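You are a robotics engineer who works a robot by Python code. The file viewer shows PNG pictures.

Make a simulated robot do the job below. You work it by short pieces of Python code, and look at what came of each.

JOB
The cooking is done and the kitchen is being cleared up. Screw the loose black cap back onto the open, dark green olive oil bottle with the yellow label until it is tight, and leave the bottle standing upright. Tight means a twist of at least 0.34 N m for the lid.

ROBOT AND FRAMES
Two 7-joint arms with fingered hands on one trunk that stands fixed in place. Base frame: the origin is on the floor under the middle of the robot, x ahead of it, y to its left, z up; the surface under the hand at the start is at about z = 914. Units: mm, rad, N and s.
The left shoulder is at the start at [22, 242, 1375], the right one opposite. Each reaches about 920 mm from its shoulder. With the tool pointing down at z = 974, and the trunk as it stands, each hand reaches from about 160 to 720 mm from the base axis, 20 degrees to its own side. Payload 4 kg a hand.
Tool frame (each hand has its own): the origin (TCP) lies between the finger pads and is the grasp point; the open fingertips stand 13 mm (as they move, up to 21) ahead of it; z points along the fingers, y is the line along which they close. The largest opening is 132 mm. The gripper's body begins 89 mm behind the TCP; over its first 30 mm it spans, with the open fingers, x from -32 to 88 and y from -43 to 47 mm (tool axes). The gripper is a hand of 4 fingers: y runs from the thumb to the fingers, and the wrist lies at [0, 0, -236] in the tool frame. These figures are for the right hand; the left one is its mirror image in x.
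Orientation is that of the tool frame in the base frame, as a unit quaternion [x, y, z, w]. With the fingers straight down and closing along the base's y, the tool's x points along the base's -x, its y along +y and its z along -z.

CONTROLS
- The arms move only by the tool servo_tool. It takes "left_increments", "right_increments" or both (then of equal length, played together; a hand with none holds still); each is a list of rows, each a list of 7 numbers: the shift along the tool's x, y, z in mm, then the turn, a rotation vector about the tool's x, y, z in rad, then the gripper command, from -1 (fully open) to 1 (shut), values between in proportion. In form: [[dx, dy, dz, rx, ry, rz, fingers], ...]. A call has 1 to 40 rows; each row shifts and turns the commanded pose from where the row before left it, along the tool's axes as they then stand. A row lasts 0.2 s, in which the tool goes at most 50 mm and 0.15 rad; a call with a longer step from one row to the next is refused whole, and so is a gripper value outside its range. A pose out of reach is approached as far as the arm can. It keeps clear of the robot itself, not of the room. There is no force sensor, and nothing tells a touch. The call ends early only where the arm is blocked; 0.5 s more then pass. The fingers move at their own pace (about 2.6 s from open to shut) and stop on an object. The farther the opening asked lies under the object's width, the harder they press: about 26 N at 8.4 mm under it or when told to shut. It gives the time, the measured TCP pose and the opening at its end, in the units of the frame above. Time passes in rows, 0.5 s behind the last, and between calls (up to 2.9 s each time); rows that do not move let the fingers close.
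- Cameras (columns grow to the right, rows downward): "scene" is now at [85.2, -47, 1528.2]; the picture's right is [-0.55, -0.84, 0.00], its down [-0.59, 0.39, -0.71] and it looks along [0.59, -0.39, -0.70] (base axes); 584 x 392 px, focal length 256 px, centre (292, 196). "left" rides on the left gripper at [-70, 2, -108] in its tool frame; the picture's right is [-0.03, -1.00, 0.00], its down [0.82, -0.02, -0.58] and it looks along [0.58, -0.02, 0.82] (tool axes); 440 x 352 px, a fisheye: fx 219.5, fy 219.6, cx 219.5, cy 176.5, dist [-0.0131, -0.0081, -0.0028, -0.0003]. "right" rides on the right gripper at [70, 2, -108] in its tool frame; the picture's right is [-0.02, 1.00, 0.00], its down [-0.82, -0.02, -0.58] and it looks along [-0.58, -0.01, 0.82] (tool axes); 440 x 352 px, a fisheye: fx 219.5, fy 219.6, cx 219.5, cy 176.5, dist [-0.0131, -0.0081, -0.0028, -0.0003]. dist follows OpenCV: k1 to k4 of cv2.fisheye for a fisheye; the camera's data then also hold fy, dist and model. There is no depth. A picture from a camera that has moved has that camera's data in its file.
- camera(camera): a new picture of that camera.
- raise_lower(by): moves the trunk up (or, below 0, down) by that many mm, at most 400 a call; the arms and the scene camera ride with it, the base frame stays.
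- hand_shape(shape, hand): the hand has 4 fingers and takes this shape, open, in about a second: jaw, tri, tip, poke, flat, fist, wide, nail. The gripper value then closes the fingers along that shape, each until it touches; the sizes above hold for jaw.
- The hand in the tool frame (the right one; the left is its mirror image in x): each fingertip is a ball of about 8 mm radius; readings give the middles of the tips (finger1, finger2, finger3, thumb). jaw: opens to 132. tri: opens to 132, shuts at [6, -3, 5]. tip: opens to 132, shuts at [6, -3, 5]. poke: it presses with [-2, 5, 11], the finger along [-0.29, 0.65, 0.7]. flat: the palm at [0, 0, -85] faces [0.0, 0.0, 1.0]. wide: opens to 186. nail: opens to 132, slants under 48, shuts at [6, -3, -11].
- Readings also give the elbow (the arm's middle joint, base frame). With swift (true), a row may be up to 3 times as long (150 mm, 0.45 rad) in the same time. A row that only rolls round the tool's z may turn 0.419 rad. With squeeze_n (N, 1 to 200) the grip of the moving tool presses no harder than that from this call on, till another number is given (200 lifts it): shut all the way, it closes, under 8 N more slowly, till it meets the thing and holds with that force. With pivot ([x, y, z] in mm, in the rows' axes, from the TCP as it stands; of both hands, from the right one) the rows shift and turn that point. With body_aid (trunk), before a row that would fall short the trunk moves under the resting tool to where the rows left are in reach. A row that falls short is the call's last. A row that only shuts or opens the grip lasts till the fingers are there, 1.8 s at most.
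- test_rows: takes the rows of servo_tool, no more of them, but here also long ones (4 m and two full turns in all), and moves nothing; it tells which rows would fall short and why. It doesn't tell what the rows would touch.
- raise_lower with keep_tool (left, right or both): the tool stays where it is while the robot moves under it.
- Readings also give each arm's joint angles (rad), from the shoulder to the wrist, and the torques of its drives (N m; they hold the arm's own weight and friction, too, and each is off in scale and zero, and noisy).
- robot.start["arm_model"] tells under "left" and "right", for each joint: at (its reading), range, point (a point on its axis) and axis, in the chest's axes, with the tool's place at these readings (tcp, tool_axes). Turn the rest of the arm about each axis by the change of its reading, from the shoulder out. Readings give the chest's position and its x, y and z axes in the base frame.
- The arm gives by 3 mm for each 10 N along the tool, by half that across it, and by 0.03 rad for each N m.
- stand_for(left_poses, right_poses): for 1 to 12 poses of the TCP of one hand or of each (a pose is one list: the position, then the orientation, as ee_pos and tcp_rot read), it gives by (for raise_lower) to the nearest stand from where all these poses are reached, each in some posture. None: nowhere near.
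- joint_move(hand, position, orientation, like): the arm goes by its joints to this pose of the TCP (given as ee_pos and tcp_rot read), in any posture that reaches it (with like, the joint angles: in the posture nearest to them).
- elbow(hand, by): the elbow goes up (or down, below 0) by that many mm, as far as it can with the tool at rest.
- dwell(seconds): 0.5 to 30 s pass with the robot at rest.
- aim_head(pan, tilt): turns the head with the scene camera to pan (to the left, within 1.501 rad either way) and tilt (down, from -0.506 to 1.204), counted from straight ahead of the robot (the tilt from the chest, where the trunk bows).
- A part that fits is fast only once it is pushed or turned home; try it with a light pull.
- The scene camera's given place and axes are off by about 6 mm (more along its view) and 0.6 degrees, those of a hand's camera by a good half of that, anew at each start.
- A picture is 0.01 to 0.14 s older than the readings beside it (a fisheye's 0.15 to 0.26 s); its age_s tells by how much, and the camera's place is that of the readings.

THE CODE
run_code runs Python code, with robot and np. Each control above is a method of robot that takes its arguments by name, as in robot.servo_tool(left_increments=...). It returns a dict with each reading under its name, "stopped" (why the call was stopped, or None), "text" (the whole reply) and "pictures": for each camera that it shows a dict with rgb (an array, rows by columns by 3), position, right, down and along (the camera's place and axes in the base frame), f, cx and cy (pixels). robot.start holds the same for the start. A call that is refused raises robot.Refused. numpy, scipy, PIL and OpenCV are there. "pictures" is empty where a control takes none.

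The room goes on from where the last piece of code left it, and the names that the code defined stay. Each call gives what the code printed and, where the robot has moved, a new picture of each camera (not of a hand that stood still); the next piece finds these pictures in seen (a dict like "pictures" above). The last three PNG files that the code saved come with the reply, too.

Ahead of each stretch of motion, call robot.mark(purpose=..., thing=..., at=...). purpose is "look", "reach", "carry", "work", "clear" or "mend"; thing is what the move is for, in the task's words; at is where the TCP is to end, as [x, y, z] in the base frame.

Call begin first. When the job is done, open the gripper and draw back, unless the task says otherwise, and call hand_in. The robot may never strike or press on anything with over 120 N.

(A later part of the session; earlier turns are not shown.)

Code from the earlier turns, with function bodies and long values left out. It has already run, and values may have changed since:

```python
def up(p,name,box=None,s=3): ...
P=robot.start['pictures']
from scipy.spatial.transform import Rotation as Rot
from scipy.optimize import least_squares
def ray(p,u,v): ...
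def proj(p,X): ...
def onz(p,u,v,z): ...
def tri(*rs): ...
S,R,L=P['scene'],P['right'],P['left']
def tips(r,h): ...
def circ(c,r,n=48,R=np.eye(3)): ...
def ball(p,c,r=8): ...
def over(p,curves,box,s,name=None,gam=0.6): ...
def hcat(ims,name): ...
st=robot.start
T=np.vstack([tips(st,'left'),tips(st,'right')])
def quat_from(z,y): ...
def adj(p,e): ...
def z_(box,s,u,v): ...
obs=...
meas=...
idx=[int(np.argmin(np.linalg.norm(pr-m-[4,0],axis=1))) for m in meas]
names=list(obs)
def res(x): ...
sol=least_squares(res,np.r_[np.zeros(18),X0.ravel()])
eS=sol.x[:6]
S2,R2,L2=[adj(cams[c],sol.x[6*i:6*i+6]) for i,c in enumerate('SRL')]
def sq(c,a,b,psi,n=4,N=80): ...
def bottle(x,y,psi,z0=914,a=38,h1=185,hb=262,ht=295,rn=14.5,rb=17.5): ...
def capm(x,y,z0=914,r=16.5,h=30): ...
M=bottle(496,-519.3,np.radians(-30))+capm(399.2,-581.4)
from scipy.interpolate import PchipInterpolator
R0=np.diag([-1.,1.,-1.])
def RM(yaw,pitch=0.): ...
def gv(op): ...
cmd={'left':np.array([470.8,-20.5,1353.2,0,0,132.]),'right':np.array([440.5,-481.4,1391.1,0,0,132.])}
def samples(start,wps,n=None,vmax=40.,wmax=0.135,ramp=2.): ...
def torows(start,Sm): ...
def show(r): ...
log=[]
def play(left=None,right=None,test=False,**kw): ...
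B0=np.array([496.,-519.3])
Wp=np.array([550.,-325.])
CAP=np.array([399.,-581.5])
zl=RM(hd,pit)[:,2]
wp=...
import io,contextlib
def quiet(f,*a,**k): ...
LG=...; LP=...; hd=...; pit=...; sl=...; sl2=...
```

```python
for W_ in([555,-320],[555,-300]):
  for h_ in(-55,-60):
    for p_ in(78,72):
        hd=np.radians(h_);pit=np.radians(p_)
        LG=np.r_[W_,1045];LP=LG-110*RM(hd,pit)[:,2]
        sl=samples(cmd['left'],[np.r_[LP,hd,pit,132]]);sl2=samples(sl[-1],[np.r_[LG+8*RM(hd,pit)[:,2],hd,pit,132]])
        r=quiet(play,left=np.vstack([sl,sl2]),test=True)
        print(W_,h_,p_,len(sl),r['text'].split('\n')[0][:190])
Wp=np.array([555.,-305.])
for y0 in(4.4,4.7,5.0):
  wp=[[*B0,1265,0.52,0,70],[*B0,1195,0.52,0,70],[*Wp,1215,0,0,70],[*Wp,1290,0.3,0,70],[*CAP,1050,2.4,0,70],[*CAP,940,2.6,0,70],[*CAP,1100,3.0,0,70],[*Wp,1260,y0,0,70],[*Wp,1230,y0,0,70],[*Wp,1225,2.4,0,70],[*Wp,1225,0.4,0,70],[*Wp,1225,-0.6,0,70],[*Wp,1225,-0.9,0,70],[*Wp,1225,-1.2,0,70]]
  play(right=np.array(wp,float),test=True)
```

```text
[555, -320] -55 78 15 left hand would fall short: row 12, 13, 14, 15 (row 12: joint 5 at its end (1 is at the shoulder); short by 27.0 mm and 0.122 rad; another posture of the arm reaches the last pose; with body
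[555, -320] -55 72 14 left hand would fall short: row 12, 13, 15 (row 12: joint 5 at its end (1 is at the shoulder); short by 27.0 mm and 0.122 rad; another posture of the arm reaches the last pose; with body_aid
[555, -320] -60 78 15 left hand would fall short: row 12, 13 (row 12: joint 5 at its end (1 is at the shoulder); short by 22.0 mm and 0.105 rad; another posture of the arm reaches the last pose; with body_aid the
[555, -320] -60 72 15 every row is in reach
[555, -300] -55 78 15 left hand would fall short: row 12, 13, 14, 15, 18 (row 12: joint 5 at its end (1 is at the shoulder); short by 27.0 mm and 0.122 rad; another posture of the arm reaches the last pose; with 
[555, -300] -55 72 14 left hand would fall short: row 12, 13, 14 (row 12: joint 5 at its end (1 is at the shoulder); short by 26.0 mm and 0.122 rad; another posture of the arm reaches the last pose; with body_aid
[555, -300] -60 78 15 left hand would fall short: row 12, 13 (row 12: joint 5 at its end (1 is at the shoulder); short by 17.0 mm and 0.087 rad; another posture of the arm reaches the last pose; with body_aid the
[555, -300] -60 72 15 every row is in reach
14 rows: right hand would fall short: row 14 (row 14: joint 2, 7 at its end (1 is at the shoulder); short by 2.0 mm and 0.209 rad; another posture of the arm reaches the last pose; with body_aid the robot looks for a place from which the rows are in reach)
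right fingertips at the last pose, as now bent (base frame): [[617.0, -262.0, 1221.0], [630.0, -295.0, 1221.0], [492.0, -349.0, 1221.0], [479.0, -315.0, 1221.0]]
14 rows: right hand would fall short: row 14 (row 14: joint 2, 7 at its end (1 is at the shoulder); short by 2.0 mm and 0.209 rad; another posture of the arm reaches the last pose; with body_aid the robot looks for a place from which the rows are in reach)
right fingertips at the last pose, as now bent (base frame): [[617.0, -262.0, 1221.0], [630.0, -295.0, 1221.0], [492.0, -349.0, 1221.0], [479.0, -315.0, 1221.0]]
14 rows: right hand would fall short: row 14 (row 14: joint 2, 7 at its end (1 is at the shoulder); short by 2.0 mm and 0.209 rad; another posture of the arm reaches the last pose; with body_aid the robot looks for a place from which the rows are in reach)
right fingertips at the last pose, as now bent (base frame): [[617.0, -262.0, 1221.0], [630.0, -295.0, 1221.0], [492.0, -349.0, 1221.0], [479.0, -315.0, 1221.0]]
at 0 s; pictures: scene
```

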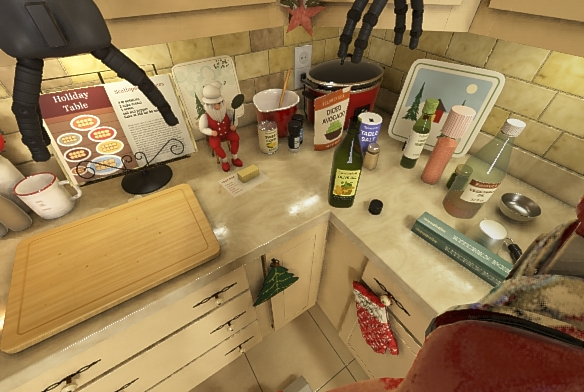

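```python
AM=robot.start['arm_model']
def fk(h,q,r=None):
    r=r or robot.start;m=AM[h]
    Rt=np.eye(3);t=np.zeros(3);pts=[];axs=[]
    for i in range(7):
        a=np.array(m['axis'][i]);a=a/np.linalg.norm(a);p=np.array(m['point'][i])
        pts.append(Rt@p+t);axs.append(Rt@a)
        Ri=Rot.from_rotvec(a*(q[i]-m['at'][i])).as_matrix()
        t=Rt@(p-Ri@p)+t;Rt=Rt@Ri
    C=np.array(r['chest axes']).T;c=np.array(r['chest position'])
    return C@(Rt@m['tcp']+t)+c, C@Rt@np.array(m['tool_axes']).T, np.array(pts)@C.T+c, np.array(axs)@C.T
def ik(h,pose,q0,ez=None):
    lo,hi=np.array(AM[h]['range']).T
    def f(q):
        p,Rm,pts,_=fk(h,q)
        return np.r_[(p-pose[:3]),300*Rot.from_matrix(Rm@RM(pose[3],pose[4]).T).as_rotvec(),0.5*(q-q0),[] if ez is None else [0.1*(pts[3,2]-ez)]]
    s=least_squares(f,np.clip(q0,lo+1e-3,hi-1e-3),bounds=(lo,hi));return s.x,np.linalg.norm(s.fun[:6])
for h_,p_ in((-60,72),(-60,66),(-65,72),(-45,62)):
    hd=np.radians(h_);pit=np.radians(p_)
    LG=np.r_[Wp,1040];LP=LG-110*RM(hd,pit)[:,2]
    sl=samples(cmd['left'],[np.r_[LP,hd,pit,132]]);sl2=samples(sl[-1],[np.r_[LG,hd,pit,132]])
    q=np.array(st['left_joint angles'])
    print(h_,p_,quiet(play,left=np.vstack([sl,sl2]),test=True)['text'][:100].split('\n')[0])
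    for i,s_ in enumerate(np.vstack([sl,sl2])):
        q,e=ik('left',s_,q)
        if i%4==2 or i==len(sl)+len(sl2)-1: print('  ',i,q,round(e,1),fk('left',q)[2][3])
```

```text
-60 72 every row is in reach
   2 [ 1.759  0.147 -1.317  1.565 -1.577  1.793 -0.312] 0.0 [ 368.357  264.492 1447.37 ]
   6 [ 1.614  0.184 -1.476  1.855 -2.047  1.442 -0.366] 0.0 [ 374.344  276.598 1391.663]
   10 [ 1.358  0.243 -1.647  1.899 -2.674  0.973 -0.405] 0.0 [ 363.068  297.53  1296.968]
   14 [ 0.82   0.218 -1.325  1.651 -2.862  0.474 -0.981] 0.0 [ 282.102  289.608 1139.573]
   18 [ 0.898 -0.061 -1.383  1.176 -2.814  0.283 -1.008] 0.0 [ 298.046  190.293 1159.538]
   19 [ 0.908 -0.091 -1.393  1.121 -2.804  0.258 -1.009] 0.0 [ 298.798  179.93  1163.275]
-60 66 every row is in reach
   2 [ 1.757  0.14  -1.319  1.557 -1.579  1.788 -0.327] 0.0 [ 368.697  262.033 1446.436]
   6 [ 1.603  0.17  -1.479  1.828 -2.046  1.415 -0.414] 0.0 [ 374.956  271.601 1387.501]
   10 [ 1.337  0.222 -1.637  1.832 -2.631  0.893 -0.502] 0.0 [ 362.565  289.877 1290.096]
   14 [ 1.12   0.195 -1.6    1.628 -2.861  0.518 -0.631] 0.0 [ 337.546  280.636 1218.997]
   18 [ 1.119 -0.095 -1.656  1.134 -2.805  0.307 -0.664] 0.0 [ 333.293  178.064 1218.952]
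-65 72 every row is in reach
   2 [ 1.758  0.149 -1.316  1.563 -1.577  1.791 -0.33 ] 0.0 [ 368.389  265.34  1446.946]
   6 [ 1.604  0.201 -1.467  1.852 -2.041  1.42  -0.425] 0.0 [ 373.821  282.788 1388.354]
   10 [ 1.337  0.277 -1.615  1.879 -2.616  0.892 -0.528] 0.0 [ 359.574  309.43  1291.34 ]
   14 [ 1.028  0.261 -1.54   1.596 -2.862  0.305 -0.769] 0.0 [ 320.03   303.516 1193.926]
   18 [ 1.058 -0.045 -1.601  1.129 -2.821  0.137 -0.77 ] 0.0 [ 326.279  195.504 1200.117]
   19 [ 1.063 -0.078 -1.613  1.074 -2.812  0.113 -0.767] 0.0 [ 325.495  184.064 1202.191]
-45 62 left hand would fall short: row 11, 12 (row 11: joint 5 at its end (1 is at the shoulder); short by 
   2 [ 1.752  0.122 -1.334  1.573 -1.606  1.769 -0.282] 0.0 [ 369.406  255.569 1444.427]
   6 [ 1.592  0.086 -1.56   1.823 -2.179  1.395 -0.251] 0.0 [ 376.319  241.847 1381.312]
   10 [ 1.618 -0.057 -2.057  1.738 -2.862  0.892  0.22 ] 7.2 [ 373.196  194.986 1375.623]
   14 [ 1.503 -0.199 -2.077  1.37  -2.862  0.696  0.154] 13.9 [ 360.626  145.921 1335.337]
   16 [ 1.45  -0.285 -2.112  1.165 -2.862  0.589  0.154] 10.8 [ 348.601  117.479 1317.839]
at 0 s; pictures: scene
```

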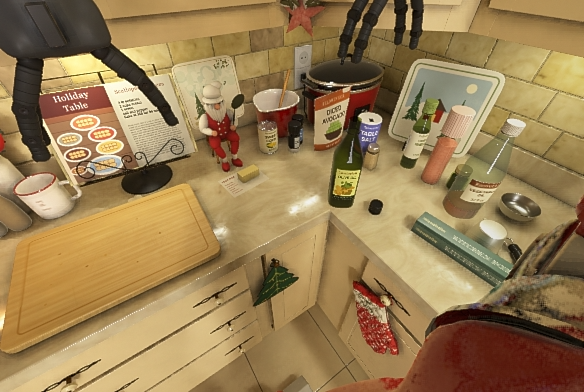

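```python
for h_,p_ in((-70,68),(-72,70),(-75,70),(-70,65)):
    hd=np.radians(h_);pit=np.radians(p_)
    LG=np.r_[Wp,1040];LP=LG-110*RM(hd,pit)[:,2]
    sl=samples(cmd['left'],[np.r_[LP,hd,pit,132]]);sl2=samples(sl[-1],[np.r_[LG,hd,pit,132]])
    q=np.array(st['left_joint angles'])
    print(h_,p_,LP,quiet(play,left=np.vstack([sl,sl2]),test=True)['text'][:100].split('\n')[0])
    for i,s_ in enumerate(np.vstack([sl,sl2])):
        q,e=ik('left',s_,q)
        if i in(10,12,len(sl)-1) or i==len(sl)+len(sl2)-1: print('  ',i,q,round(e,1),fk('left',q)[2][3])
```

```text
-70 68 [ 520.117 -209.161 1081.207] every row is in reach
   10 [ 1.352  0.282 -1.573  1.829 -2.437  0.858 -0.715] 0.0 [ 360.81   310.898 1297.72 ]
   12 [ 1.237  0.28  -1.629  1.671 -2.537  0.456 -0.861] 0.0 [ 349.181  310.283 1257.728]
   14 [ 1.219  0.249 -1.695  1.541 -2.531  0.211 -0.921] 0.0 [ 347.999  299.615 1249.103]
   19 [ 1.252 -0.114 -1.873  1.026 -2.427 -0.002 -0.87 ] 0.0 [ 348.118  172.74  1255.714]
-72 70 [ 523.058 -206.693 1077.622] every row is in reach
   10 [ 1.333  0.302 -1.571  1.826 -2.449  0.807 -0.747] 0.0 [ 357.911  317.882 1291.84 ]
   12 [ 1.232  0.292 -1.643  1.647 -2.518  0.374 -0.902] 0.0 [ 347.645  314.693 1256.107]
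   14 [ 1.231  0.251 -1.734  1.502 -2.505  0.108 -0.945] 0.0 [ 349.043  300.445 1252.217]
   19 [ 1.256 -0.121 -1.909  0.991 -2.433 -0.091 -0.853] 0.0 [ 347.883  170.692 1256.281]
-75 70 [ 528.247 -205.156 1077.622] every row is in reach
   10 [ 1.375  0.303 -1.54   1.84  -2.345  0.903 -0.773] 0.0 [ 361.258  318.24  1307.023]
   12 [ 1.274  0.312 -1.603  1.708 -2.4    0.52  -0.956] 0.0 [ 351.251  321.479 1271.248]
   15 [ 1.332  0.225 -1.864  1.447 -2.319 -0.021 -1.036] 0.0 [ 360.001  292.236 1281.679]
   20 [ 1.332 -0.164 -2.067  0.94  -2.286 -0.216 -0.857] 0.0 [ 351.923  157.871 1277.672]
-70 65 [ 520.903 -211.318 1086.488] every row is in reach
   10 [ 1.372  0.263 -1.56   1.809 -2.367  0.893 -0.753] 0.0 [ 363.572  304.355 1304.606]
   12 [ 1.267  0.263 -1.623  1.666 -2.435  0.508 -0.924] 0.0 [ 353.661  304.429 1267.424]
   14 [ 1.262  0.234 -1.706  1.546 -2.394  0.265 -1.009] 0.0 [ 353.881  294.593 1262.995]
   19 [ 1.32  -0.138 -1.956  1.03  -2.223  0.012 -0.966] 0.0 [ 353.323  165.294 1276.299]
at 0 s; pictures: scene
```

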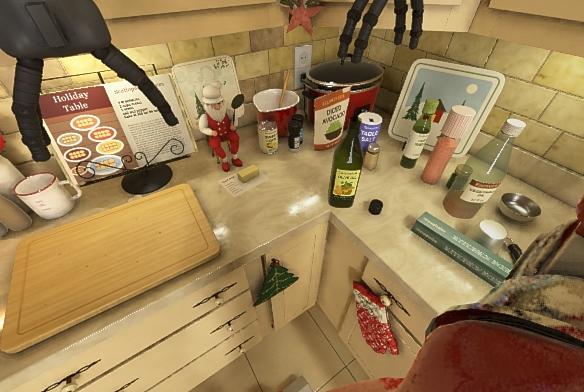

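```python
hd=np.radians(-66);pit=np.radians(68);zl=RM(hd,pit)[:,2]
LG=np.r_[Wp,1040];LP=LG-115*zl
sl=samples(cmd['left'],[np.r_[LP,hd,pit,132]])
sr=samples(cmd['right'],[[*B0,1300,0.75,0,80],[*B0,1252,0.9,0,64]],n=len(sl))
t=play(left=sl,right=sr,test=True)
if 'fall short' not in t['text']:
    robot.mark(purpose='reach',thing='olive oil bottle',at=[496,-519,1252])
    r=play(left=sl,right=sr)
```

```text
15 rows: every row is in reach
left fingertips at the last pose, as now bent (base frame): [[583.0, -188.0, 1100.0], [578.0, -175.0, 1066.0], [443.0, -236.0, 1066.0], [448.0, -248.0, 1100.0]]
right fingertips at the last pose, as now bent (base frame): [[426.0, -487.0, 1248.0], [448.0, -459.0, 1248.0], [564.0, -551.0, 1248.0], [542.0, -579.0, 1248.0]]
t 4.3 stopped None
left pos [510.9, -207.5, 1085.5] err [-0.731  0.092  2.42 ] roterr [-0.001 -0.002  0.002] open 132.0
   q [1.173, 0.265, -1.644, 1.632, -2.77, 0.346, -0.71] tau [23.24, -3.84, 7.67, 4.36, -0.55, -0.49, -0.04] elbow [342.5, 304.9, 1232.7]
   tips [[-18.5, 74.4, 5.7], [17.9, 73.9, 5.3], [18.0, -73.5, 5.2], [-19.0, -74.1, 5.6]]
right pos [495.4, -519.7, 1251.6] err [-0.6 -0.4 -0.4] roterr [ 0.     0.    -0.002] open 63.3
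   q [-0.595, 2.21, 0.37, 1.401, -0.997, 1.368, 0.754] tau [14.34, 11.94, 5.69, -4.28, 0.16, 0.22, 0.05] elbow [170.3, -518.9, 1540.6]
   tips [[18.6, 39.9, 4.6], [-18.2, 40.3, 5.4], [-17.9, -39.0, 5.3], [17.8, -39.7, 5.1]]
chest [2.4, -0.1, 1374.5]
at 4 s; pictures: scene, right, left
```

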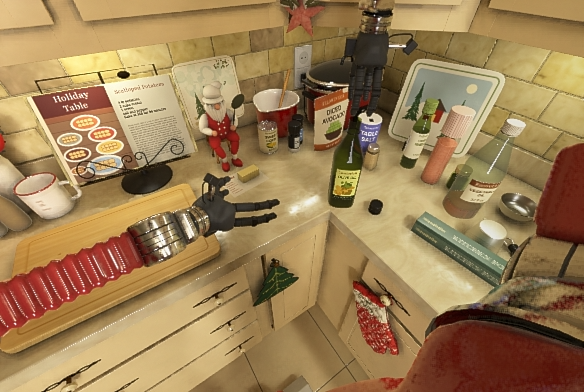

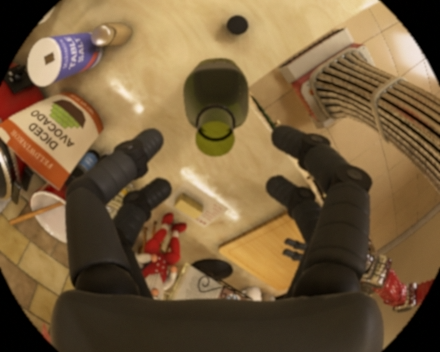

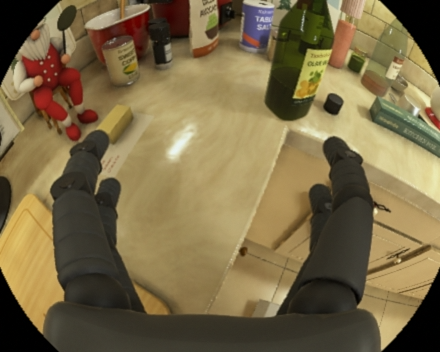

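```python
P1=dict(seen)
print({k:(v['position'],v['age_s']) for k,v in seen.items()})
M=bottle(496,-519.3,np.radians(-30))+capm(399.2,-581.4,h=33,r=17)
hcat([over(seen['right'],M,(175,5,260,165),7),over(seen['left'],M,(255,0,355,130),7)],'a.png')
hcat([over(seen['right'],[],(185,95,245,165),12,gam=1),over(adj(seen['scene'],eS),M,(330,70,390,150),10)],'b.png')
```

```text
{'scene': (array([  85.1,  -47. , 1528.3]), 0.044), 'right': (array([ 449.2, -573.9, 1359.4]), 0.213), 'left': (array([ 482.5, -138.9, 1189.6]), 0.2)}
at 4 s; pictures: a.png, b.png
```

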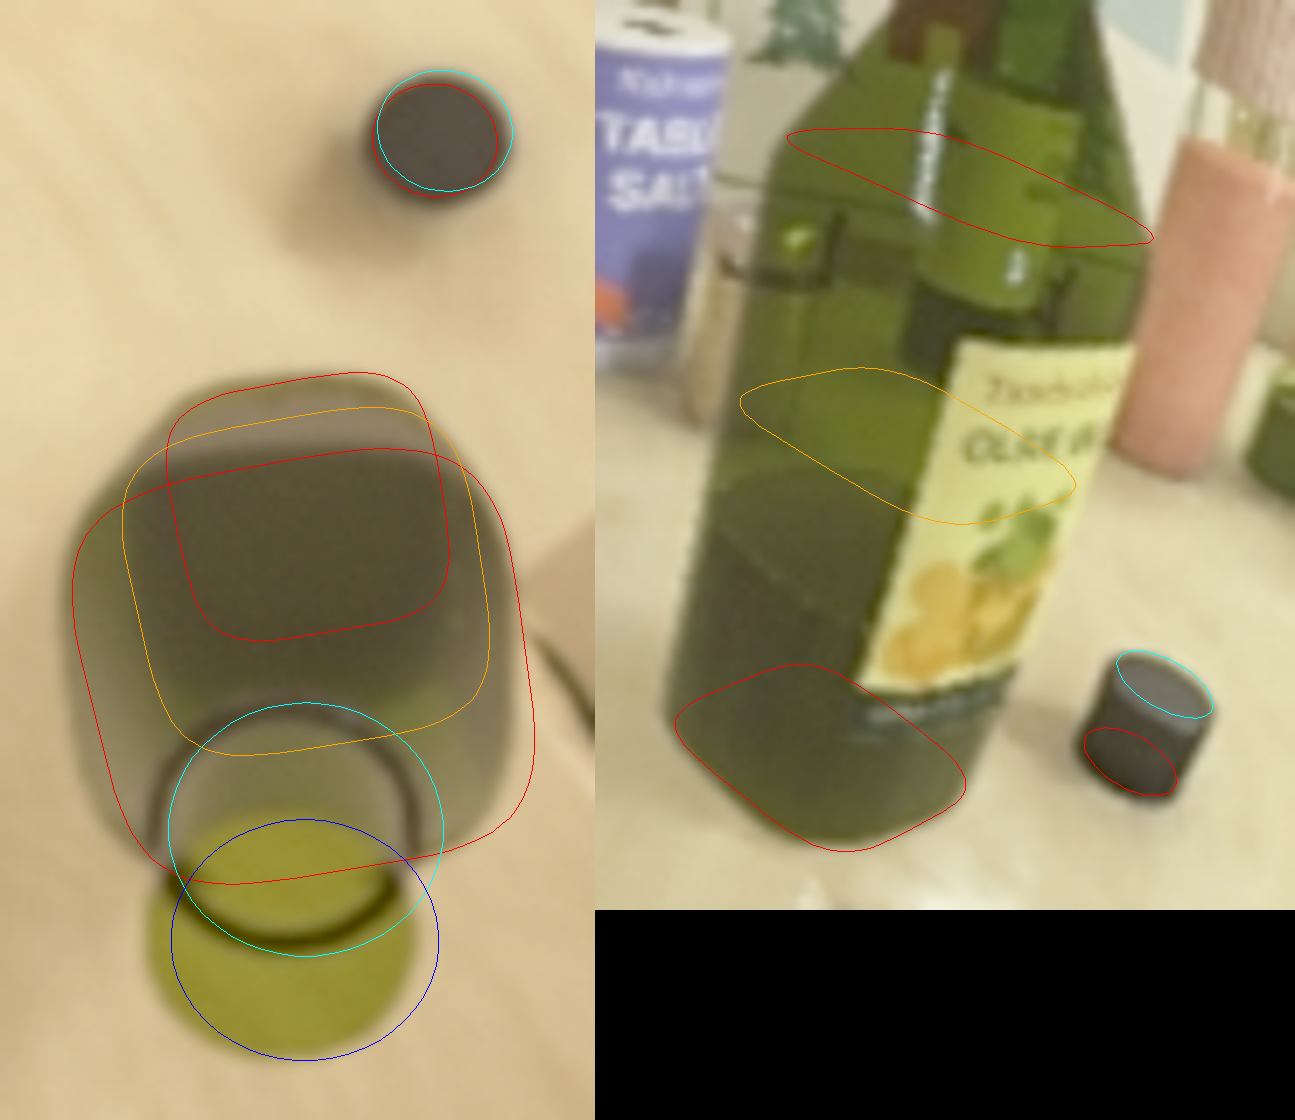

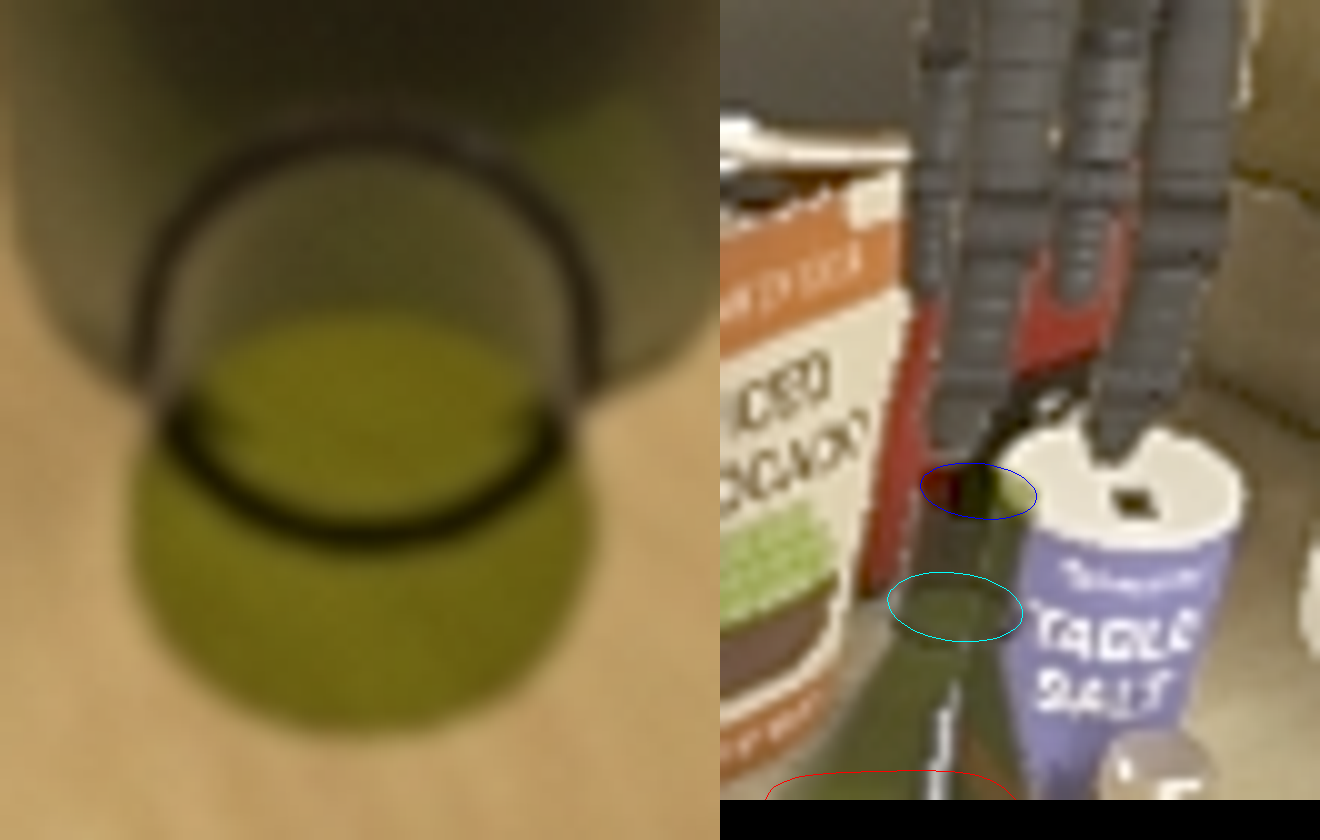

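```python
def adjc(p,e):
    B=np.stack([p['right'],p['down'],p['along']],1)
    return adj(p,np.r_[B@e[:3],B@e[3:6]])
r1=log[-1]
hcat([over(P1['right'],[ball(P1['right'],t) for t in tips(r1,'right')],(120,110,320,220),7)],'a.png')
hcat([over(P1['right'],[],(20,10,260,100),6,gam=0.9)],'b.png')
hcat([over(P1['left'],[],(230,0,400,150),7,gam=0.9)],'c.png')
```

```text
at 4 s; pictures: a.png, b.png, c.png
```

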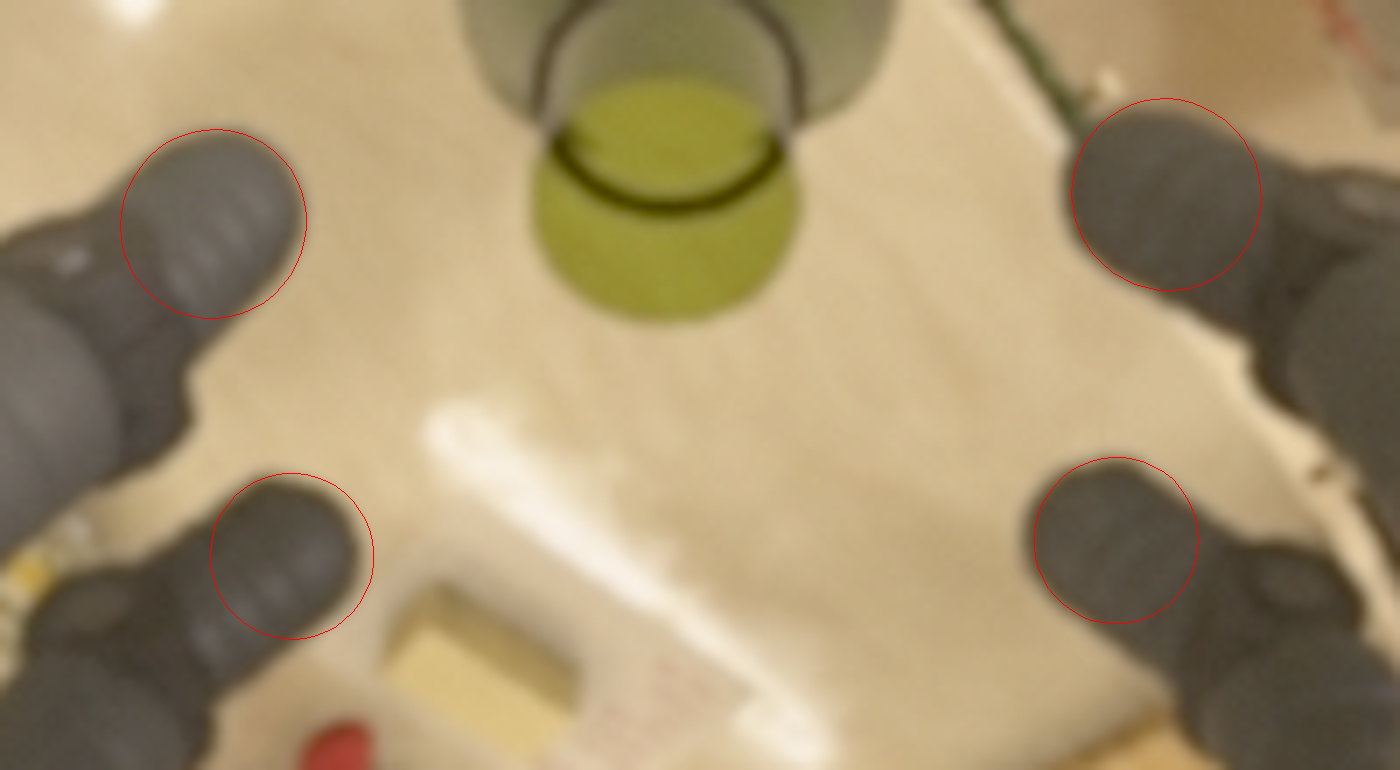

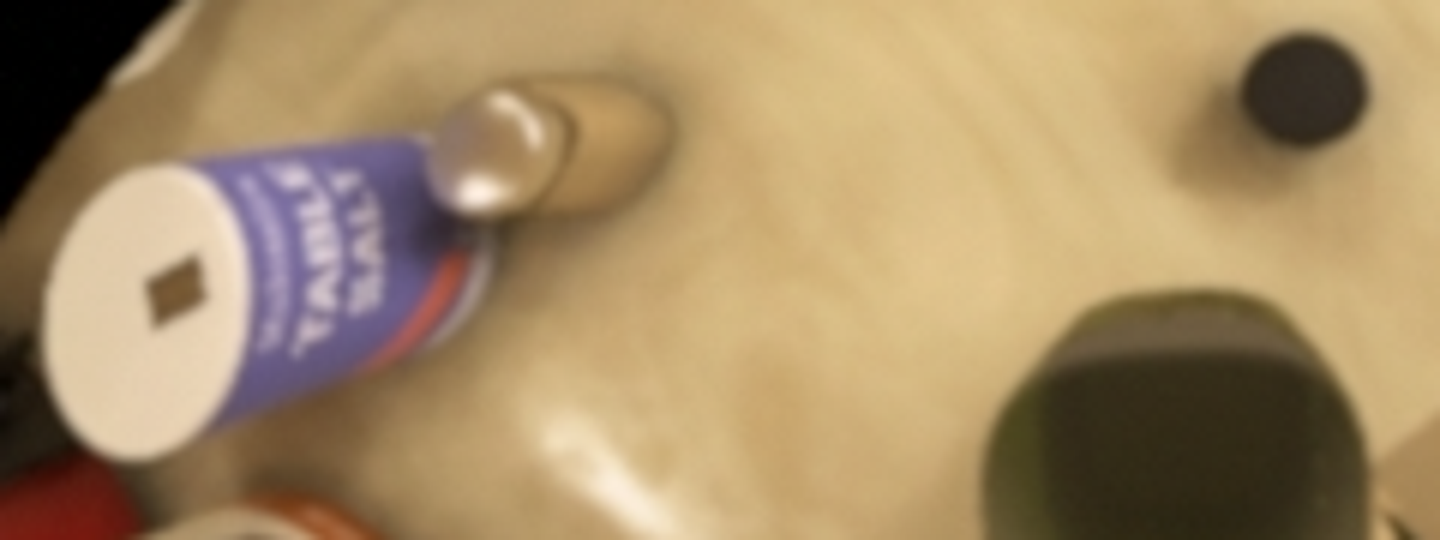

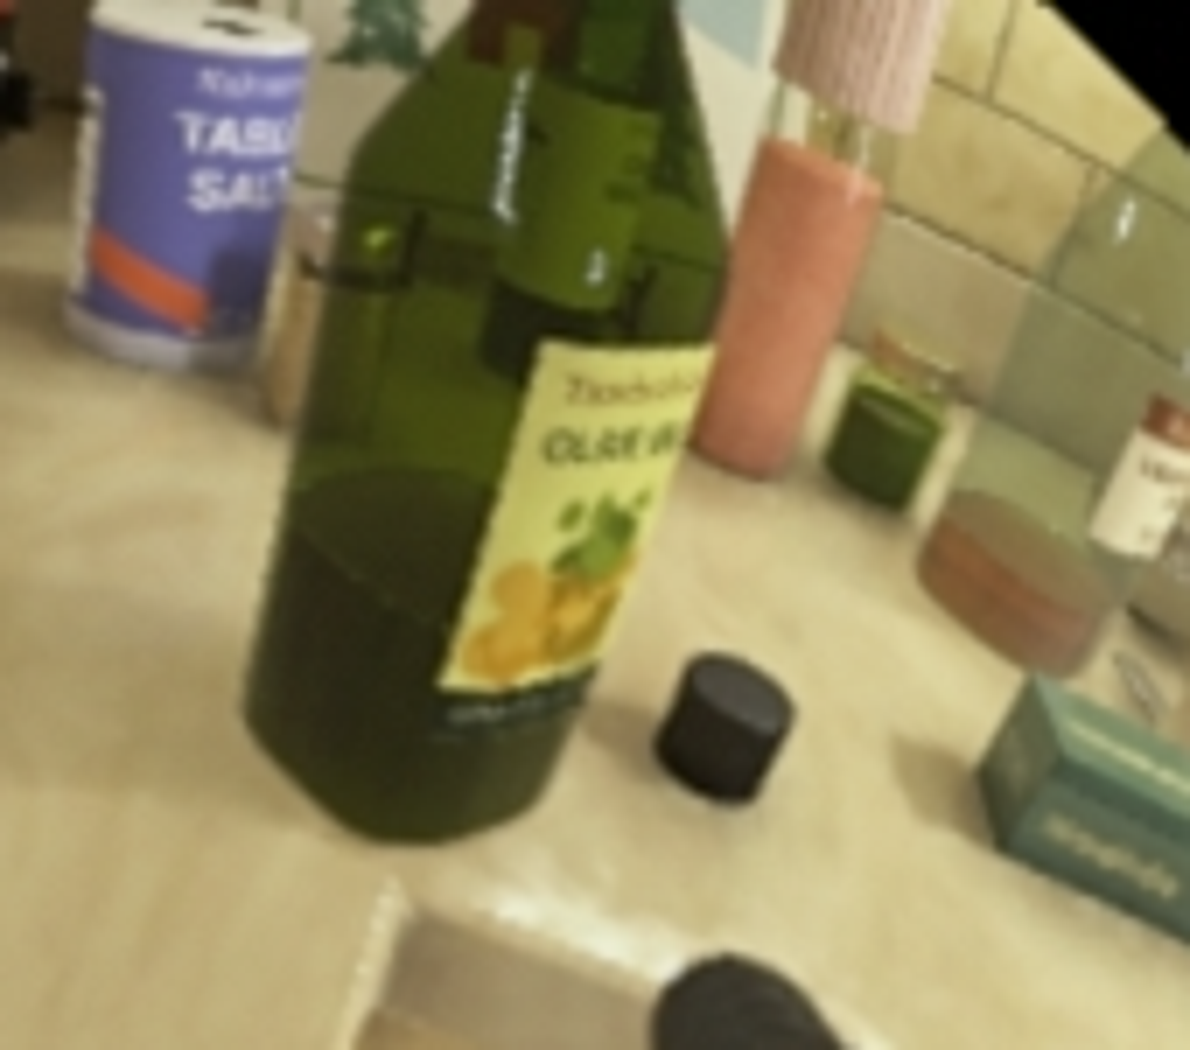

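```python
views={'S':(S,0),'R':(R,1),'L':(L,2),'R1':(P1['right'],1),'L1':(P1['left'],2)}
obs['cap'].update(R1=z_((20,10),6,1304,90),L1=z_((230,0),7,724,728))
obs['corner'].update(L1=z_((230,0),7,402,890))
obs['mouth'].update(R1=z_((185,95),12,363,525))
obs['bead'].update(R1=z_((185,95),12,367,340))
obs['salt'].update(R1=z_((20,10),6,177,292),L1=z_((230,0),7,232,26))
obs['pepper'].update(R1=z_((20,10),6,495,152))
obs['butter'].update(R1=z_((120,110),7,482,675))
sig=dict(cap=.5,corner=.8,mouth=.5,bead=.4,butter=1.5,pepper=1.,salt=.5)
Tr1=tips(r1,'right');pr1=proj(P1['right'],Tr1)
def res(x):
    C={c:adjc(p,x[6*i:6*i+6]) for c,(p,i) in views.items()}
    X=x[18:].reshape(-1,3);r=[]
    for n,Xi in zip(names,X):
        for c,uv in obs[n].items(): r+=list((proj(C[c],Xi)[0]-uv)/sig[n])
    for i,m in zip(idx,meas): r+=list((proj(C['S'],T[i])[0]-m)/1.5)
    r+=list(((proj(C['R1'],Tr1)-pr1-[-0.9,0.6])/1.2).ravel())
    r+=list(x[:3]/4)+list(x[3:6]/0.008)
    for o in(6,12): r+=list(x[o:o+3]/2)+list(x[o+3:o+6]/0.005)
    r+=[(X[1,2]-914)/2,(X[2,0]-X[3,0])/.3,(X[2,1]-X[3,1])/.3]
    return np.array(r)
sol=least_squares(res,np.r_[np.zeros(18),sol.x[18:]])
print(sol.cost);print(sol.x[:18].reshape(3,6))
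for n,Xi in zip(names,sol.x[18:].reshape(-1,3)):print(n,Xi)
E=dict(scene=sol.x[:6],right=sol.x[6:12],left=sol.x[12:18])
def cc(pics,k): return adjc(pics[k],E[k])
X=sol.x[18:].reshape(-1,3)
def bottle(x,y,psi,zt,z0=914,a=39,h1=185,dn=33,rn=14.5,rb=17.2):
    return [sq([x,y,z0+2],a,a,psi,3),sq([x,y,z0+h1],a,a,psi,3),(circ([x,y,zt-dn],rb),'cyan'),(circ([x,y,zt],rn),'blue')]
M=bottle(X[2,0],X[2,1],np.radians(-30),X[2,2],dn=X[2,2]-X[3,2])+capm(X[0,0],X[0,1],h=33,r=17.5)
hcat([over(cc(P1,'right'),M,(175,5,260,165),7),over(cc(P1,'left'),M,(255,0,355,130),7),over(cc(P,'right'),M,(165,40,235,150),7)],'a.png')
```

```text
12.137048211590788
[[ 3.317 -1.131  5.363  0.     0.008 -0.002]
 [ 0.182  0.096 -0.695  0.002  0.004 -0.001]
 [ 1.76  -1.384  0.626  0.003  0.003 -0.002]]
cap [ 399.366 -581.362  932.503]
corner [ 480.979 -464.879  914.08 ]
mouth [ 497.234 -520.595 1206.772]
bead [ 497.274 -520.618 1173.457]
butter [ 767.382 -318.774  928.965]
pepper [ 572.811 -728.151 1004.8  ]
salt [ 634.194 -758.072 1076.042]
at 4 s; pictures: a.png
```

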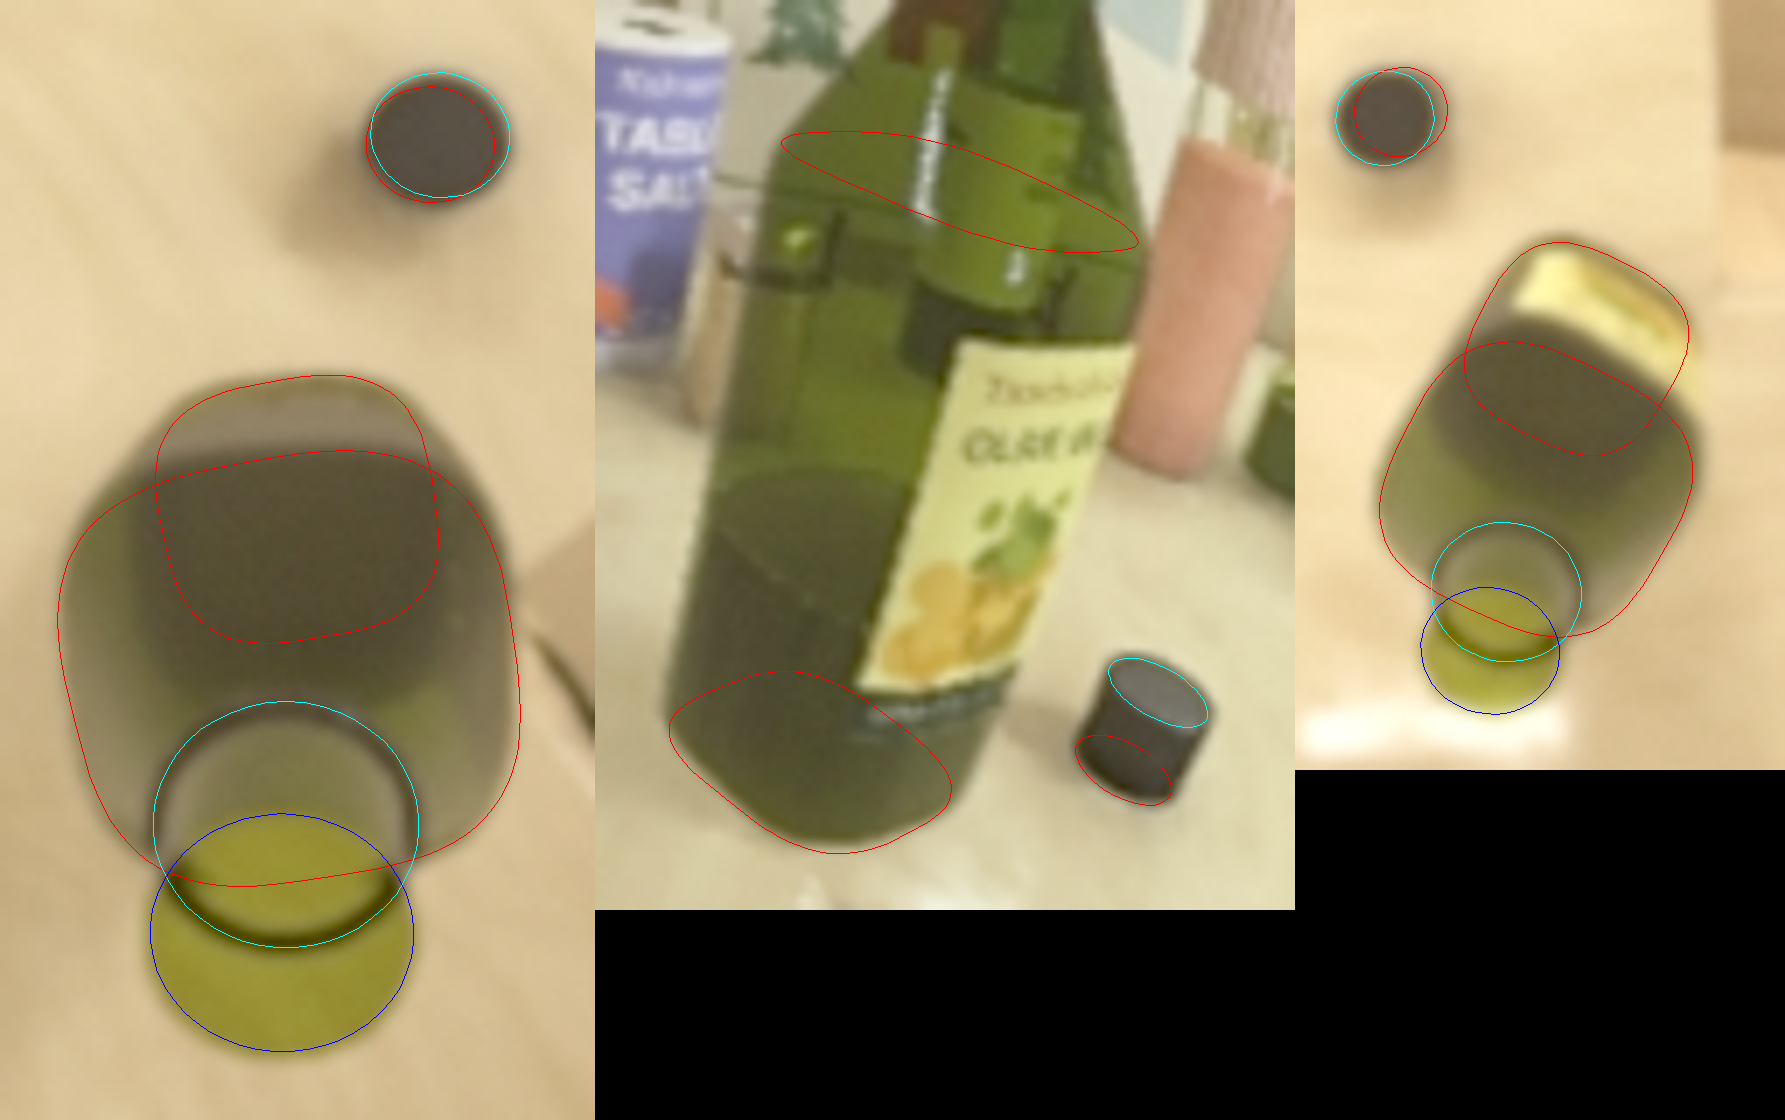

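```python
B0=np.array([497.3,-520.6])
robot.mark(purpose='reach',thing='olive oil bottle',at=[497.3,-520.6,1193])
sr=samples(cmd['right'],[[*(B0+[.3,.3]),1225,0.9,0,56],[*(B0+[.3,.3]),1193,0.9,0,48]],vmax=20,ramp=1.5)
g=sr[-1].copy();g[5]=0
r=play(right=np.vstack([sr,g,g]))
over(cc(r['pictures'],'right') if 'right' in r['pictures'] else robot.camera(camera='right')['pictures']['right'],[circ([*B0,1207],14.7)],(140,80,300,260),6,'a.png')
```

```text
t 7.7 stopped None
left pos [510.9, -207.1, 1085.7] err [-0.731  0.492  2.62 ] roterr [-0.003 -0.004 -0.001] open 132.0
   q [1.173, 0.265, -1.644, 1.634, -2.77, 0.344, -0.71] tau [23.54, -3.52, 7.35, 3.86, -0.41, -0.58, -0.05] elbow [342.5, 304.9, 1232.7]
   tips [[-18.5, 74.4, 5.7], [17.9, 73.9, 5.3], [18.0, -73.5, 5.2], [-19.0, -74.1, 5.6]]
right pos [496.1, -519.2, 1194.0] err [-1.5  1.1  1. ] roterr [-0.001  0.002 -0.002] open 11.5
   q [-0.681, 2.19, 0.347, 1.44, -1.021, 1.246, 0.77] tau [15.32, 11.43, 5.5, -3.9, 0.01, 0.09, 0.07] elbow [180.7, -525.0, 1523.8]
   tips [[17.9, 11.9, 6.2], [-17.7, 14.9, 6.3], [-17.8, -18.5, 5.0], [18.1, -14.8, 6.3]]
chest [2.4, -0.0, 1374.5]
at 8 s; pictures: scene, right, a.png
```

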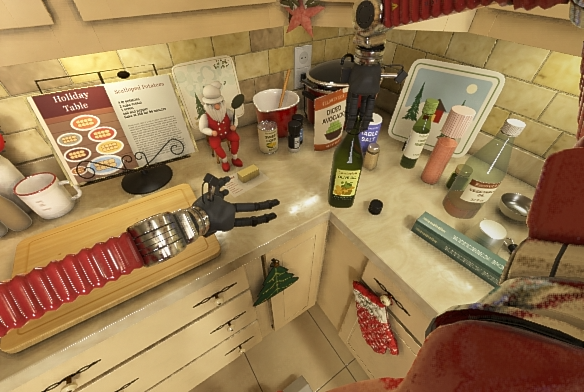

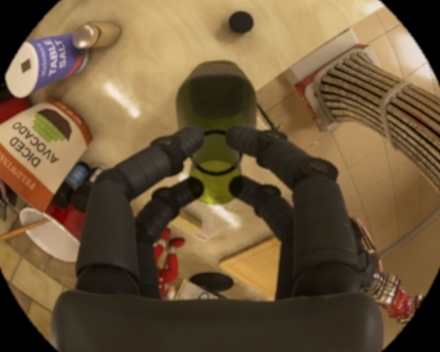

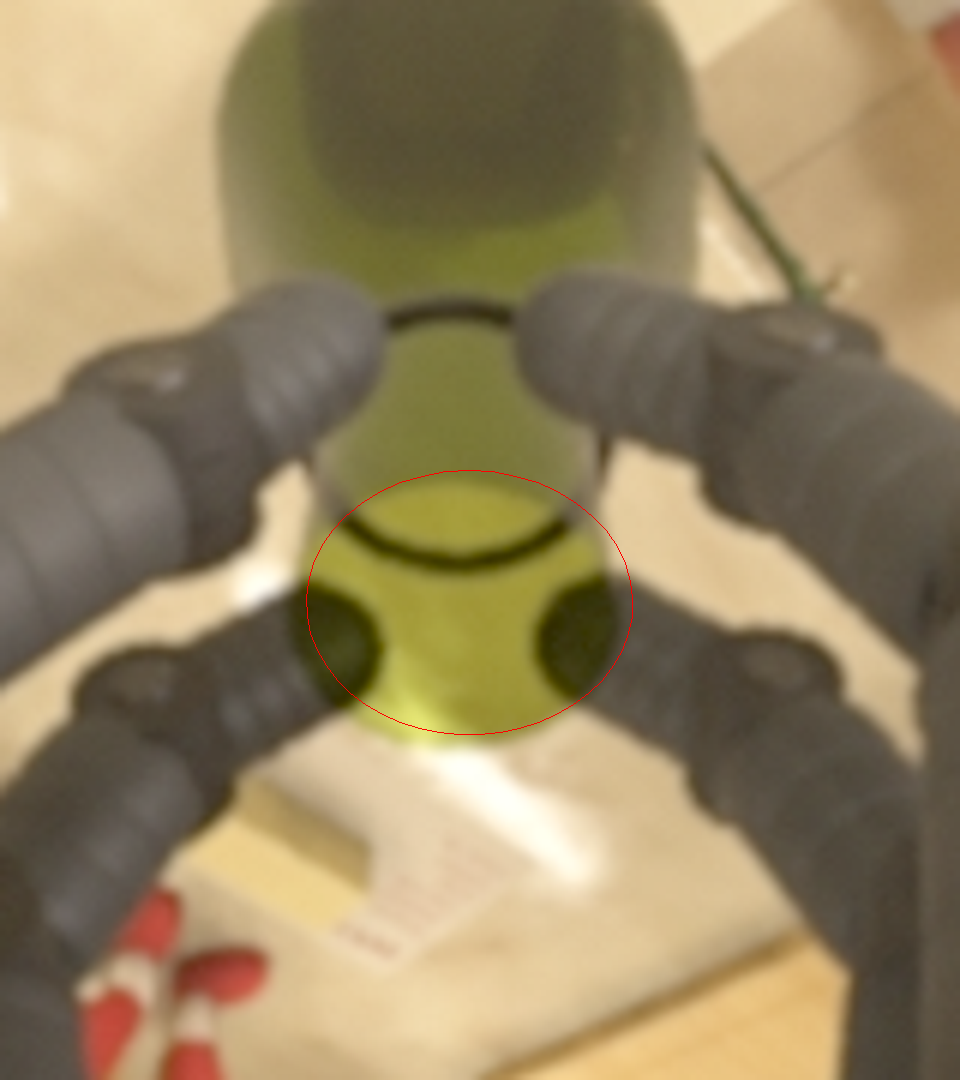

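```python
Pg=dict(seen);rg=log[-1]
robot.mark(purpose='carry',thing='olive oil bottle',at=[555,-305,1193])
c=cmd['right'].copy();w=c.copy();w[2]+=20
r=play(right=samples(c,[w],vmax=8,ramp=1.5))
p=robot.camera(camera='right')['pictures']['right'];s=robot.camera(camera='scene')['pictures']['scene']
hcat([over(Pg['right'],[],(160,50,280,220),5),over(p,[],(160,50,280,220),5),over(Pg['scene'],[],(320,90,390,220),5),over(s,[],(320,90,390,220),5)],'a.png')
```

```text
t 9.2 stopped None
left pos [511.6, -208.8, 1085.5] err [-0.031 -1.208  2.42 ] roterr [ 0.    -0.002  0.   ] open 132.0
   q [1.173, 0.265, -1.644, 1.634, -2.77, 0.344, -0.71] tau [22.3, -4.09, 6.63, 4.25, -0.57, -0.5, -0.07] elbow [343.6, 305.9, 1236.4]
   tips [[-18.5, 74.4, 5.7], [17.9, 73.9, 5.3], [18.0, -73.5, 5.2], [-19.0, -74.1, 5.6]]
right pos [497.0, -522.3, 1210.1] err [-0.6 -2.  -2.9] roterr [ 0.002  0.005 -0.004] open 0.4
   q [-0.653, 2.199, 0.349, 1.426, -1.007, 1.283, 0.759] tau [18.33, 14.39, 8.01, -5.75, 0.11, 0.04, -0.01] elbow [176.7, -518.2, 1523.6]
   tips [[18.5, 8.3, 5.4], [-17.8, 3.1, 4.0], [-18.0, -15.4, 7.0], [21.2, -5.1, 3.7]]
chest [4.2, -0.7, 1374.0]
at 9 s; pictures: scene, right, a.png
```

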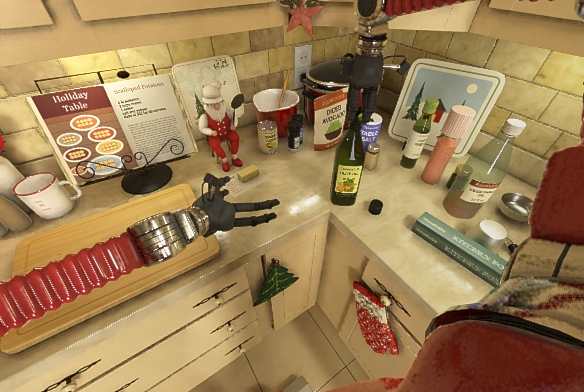

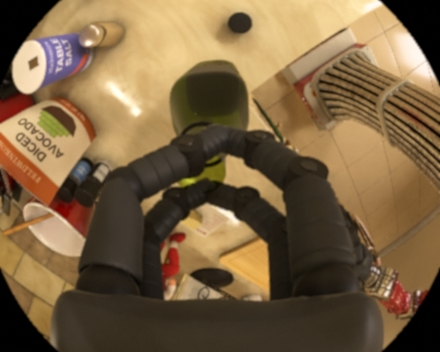

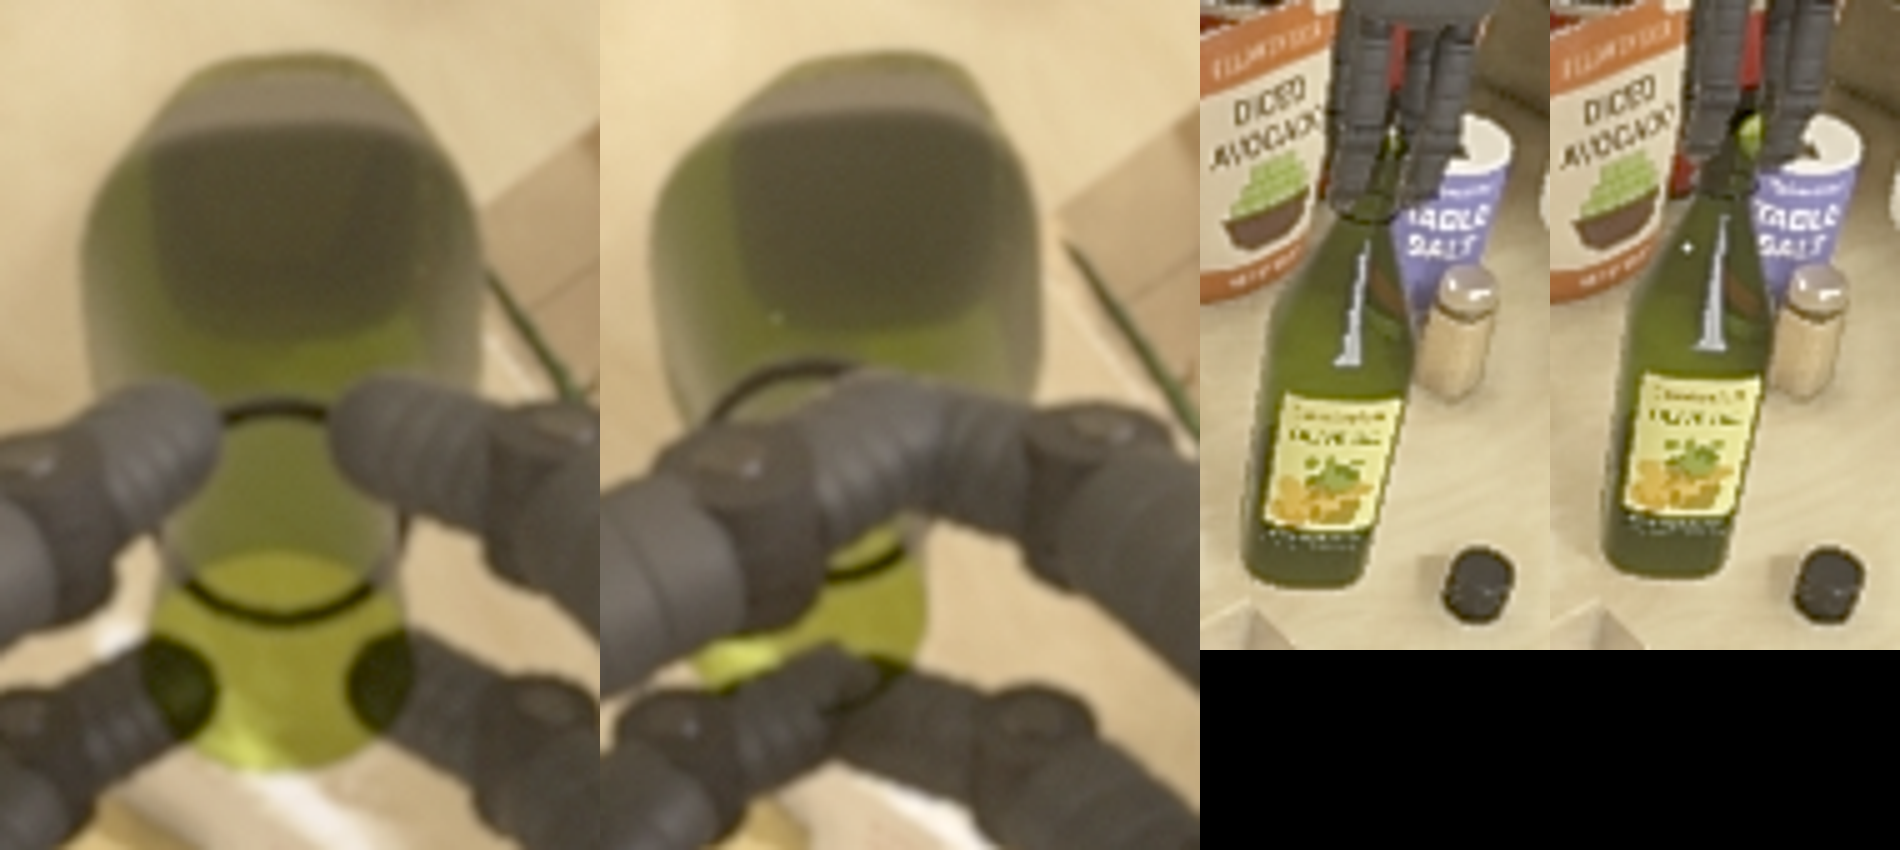

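```python
P2=dict(seen);r2=log[-1]
def bottle3(base,ax,psi,a=39,h1=185,ht=293,dn=33.3,rn=15,rb=17.5):
    ax=np.array(ax,float);ax/=np.linalg.norm(ax)
    v=np.cross([0,0,1],ax);Rm=Rot.from_rotvec(v).as_matrix();base=np.array(base,float)
    f=lambda c:c@Rm.T+base
    return [f(sq([0,0,2],a,a,psi,3)),f(sq([0,0,h1],a,a,psi,3)),(f(circ([0,0,ht-dn],rb)),'cyan'),(f(circ([0,0,ht],rn)),'blue')]
M0=bottle3([*B0,914],[0,0,1],np.radians(-31))
hcat([over(cc(P2,'right'),M0+[(ball(P2['right'],t),'yellow') for t in tips(r2,'right')],(160,50,280,220),6),over(cc(Pg,'scene'),M0,(320,90,390,220),8),over(cc(P2,'scene'),M0,(320,90,390,220),8)],'a.png')
print(tips(r2,'right'))
```

```text
[[ 478.933 -531.55  1204.779]
 [ 505.679 -506.457 1206.083]
 [ 520.233 -517.853 1202.984]
 [ 487.718 -542.033 1206.413]]
at 9 s; pictures: a.png
```

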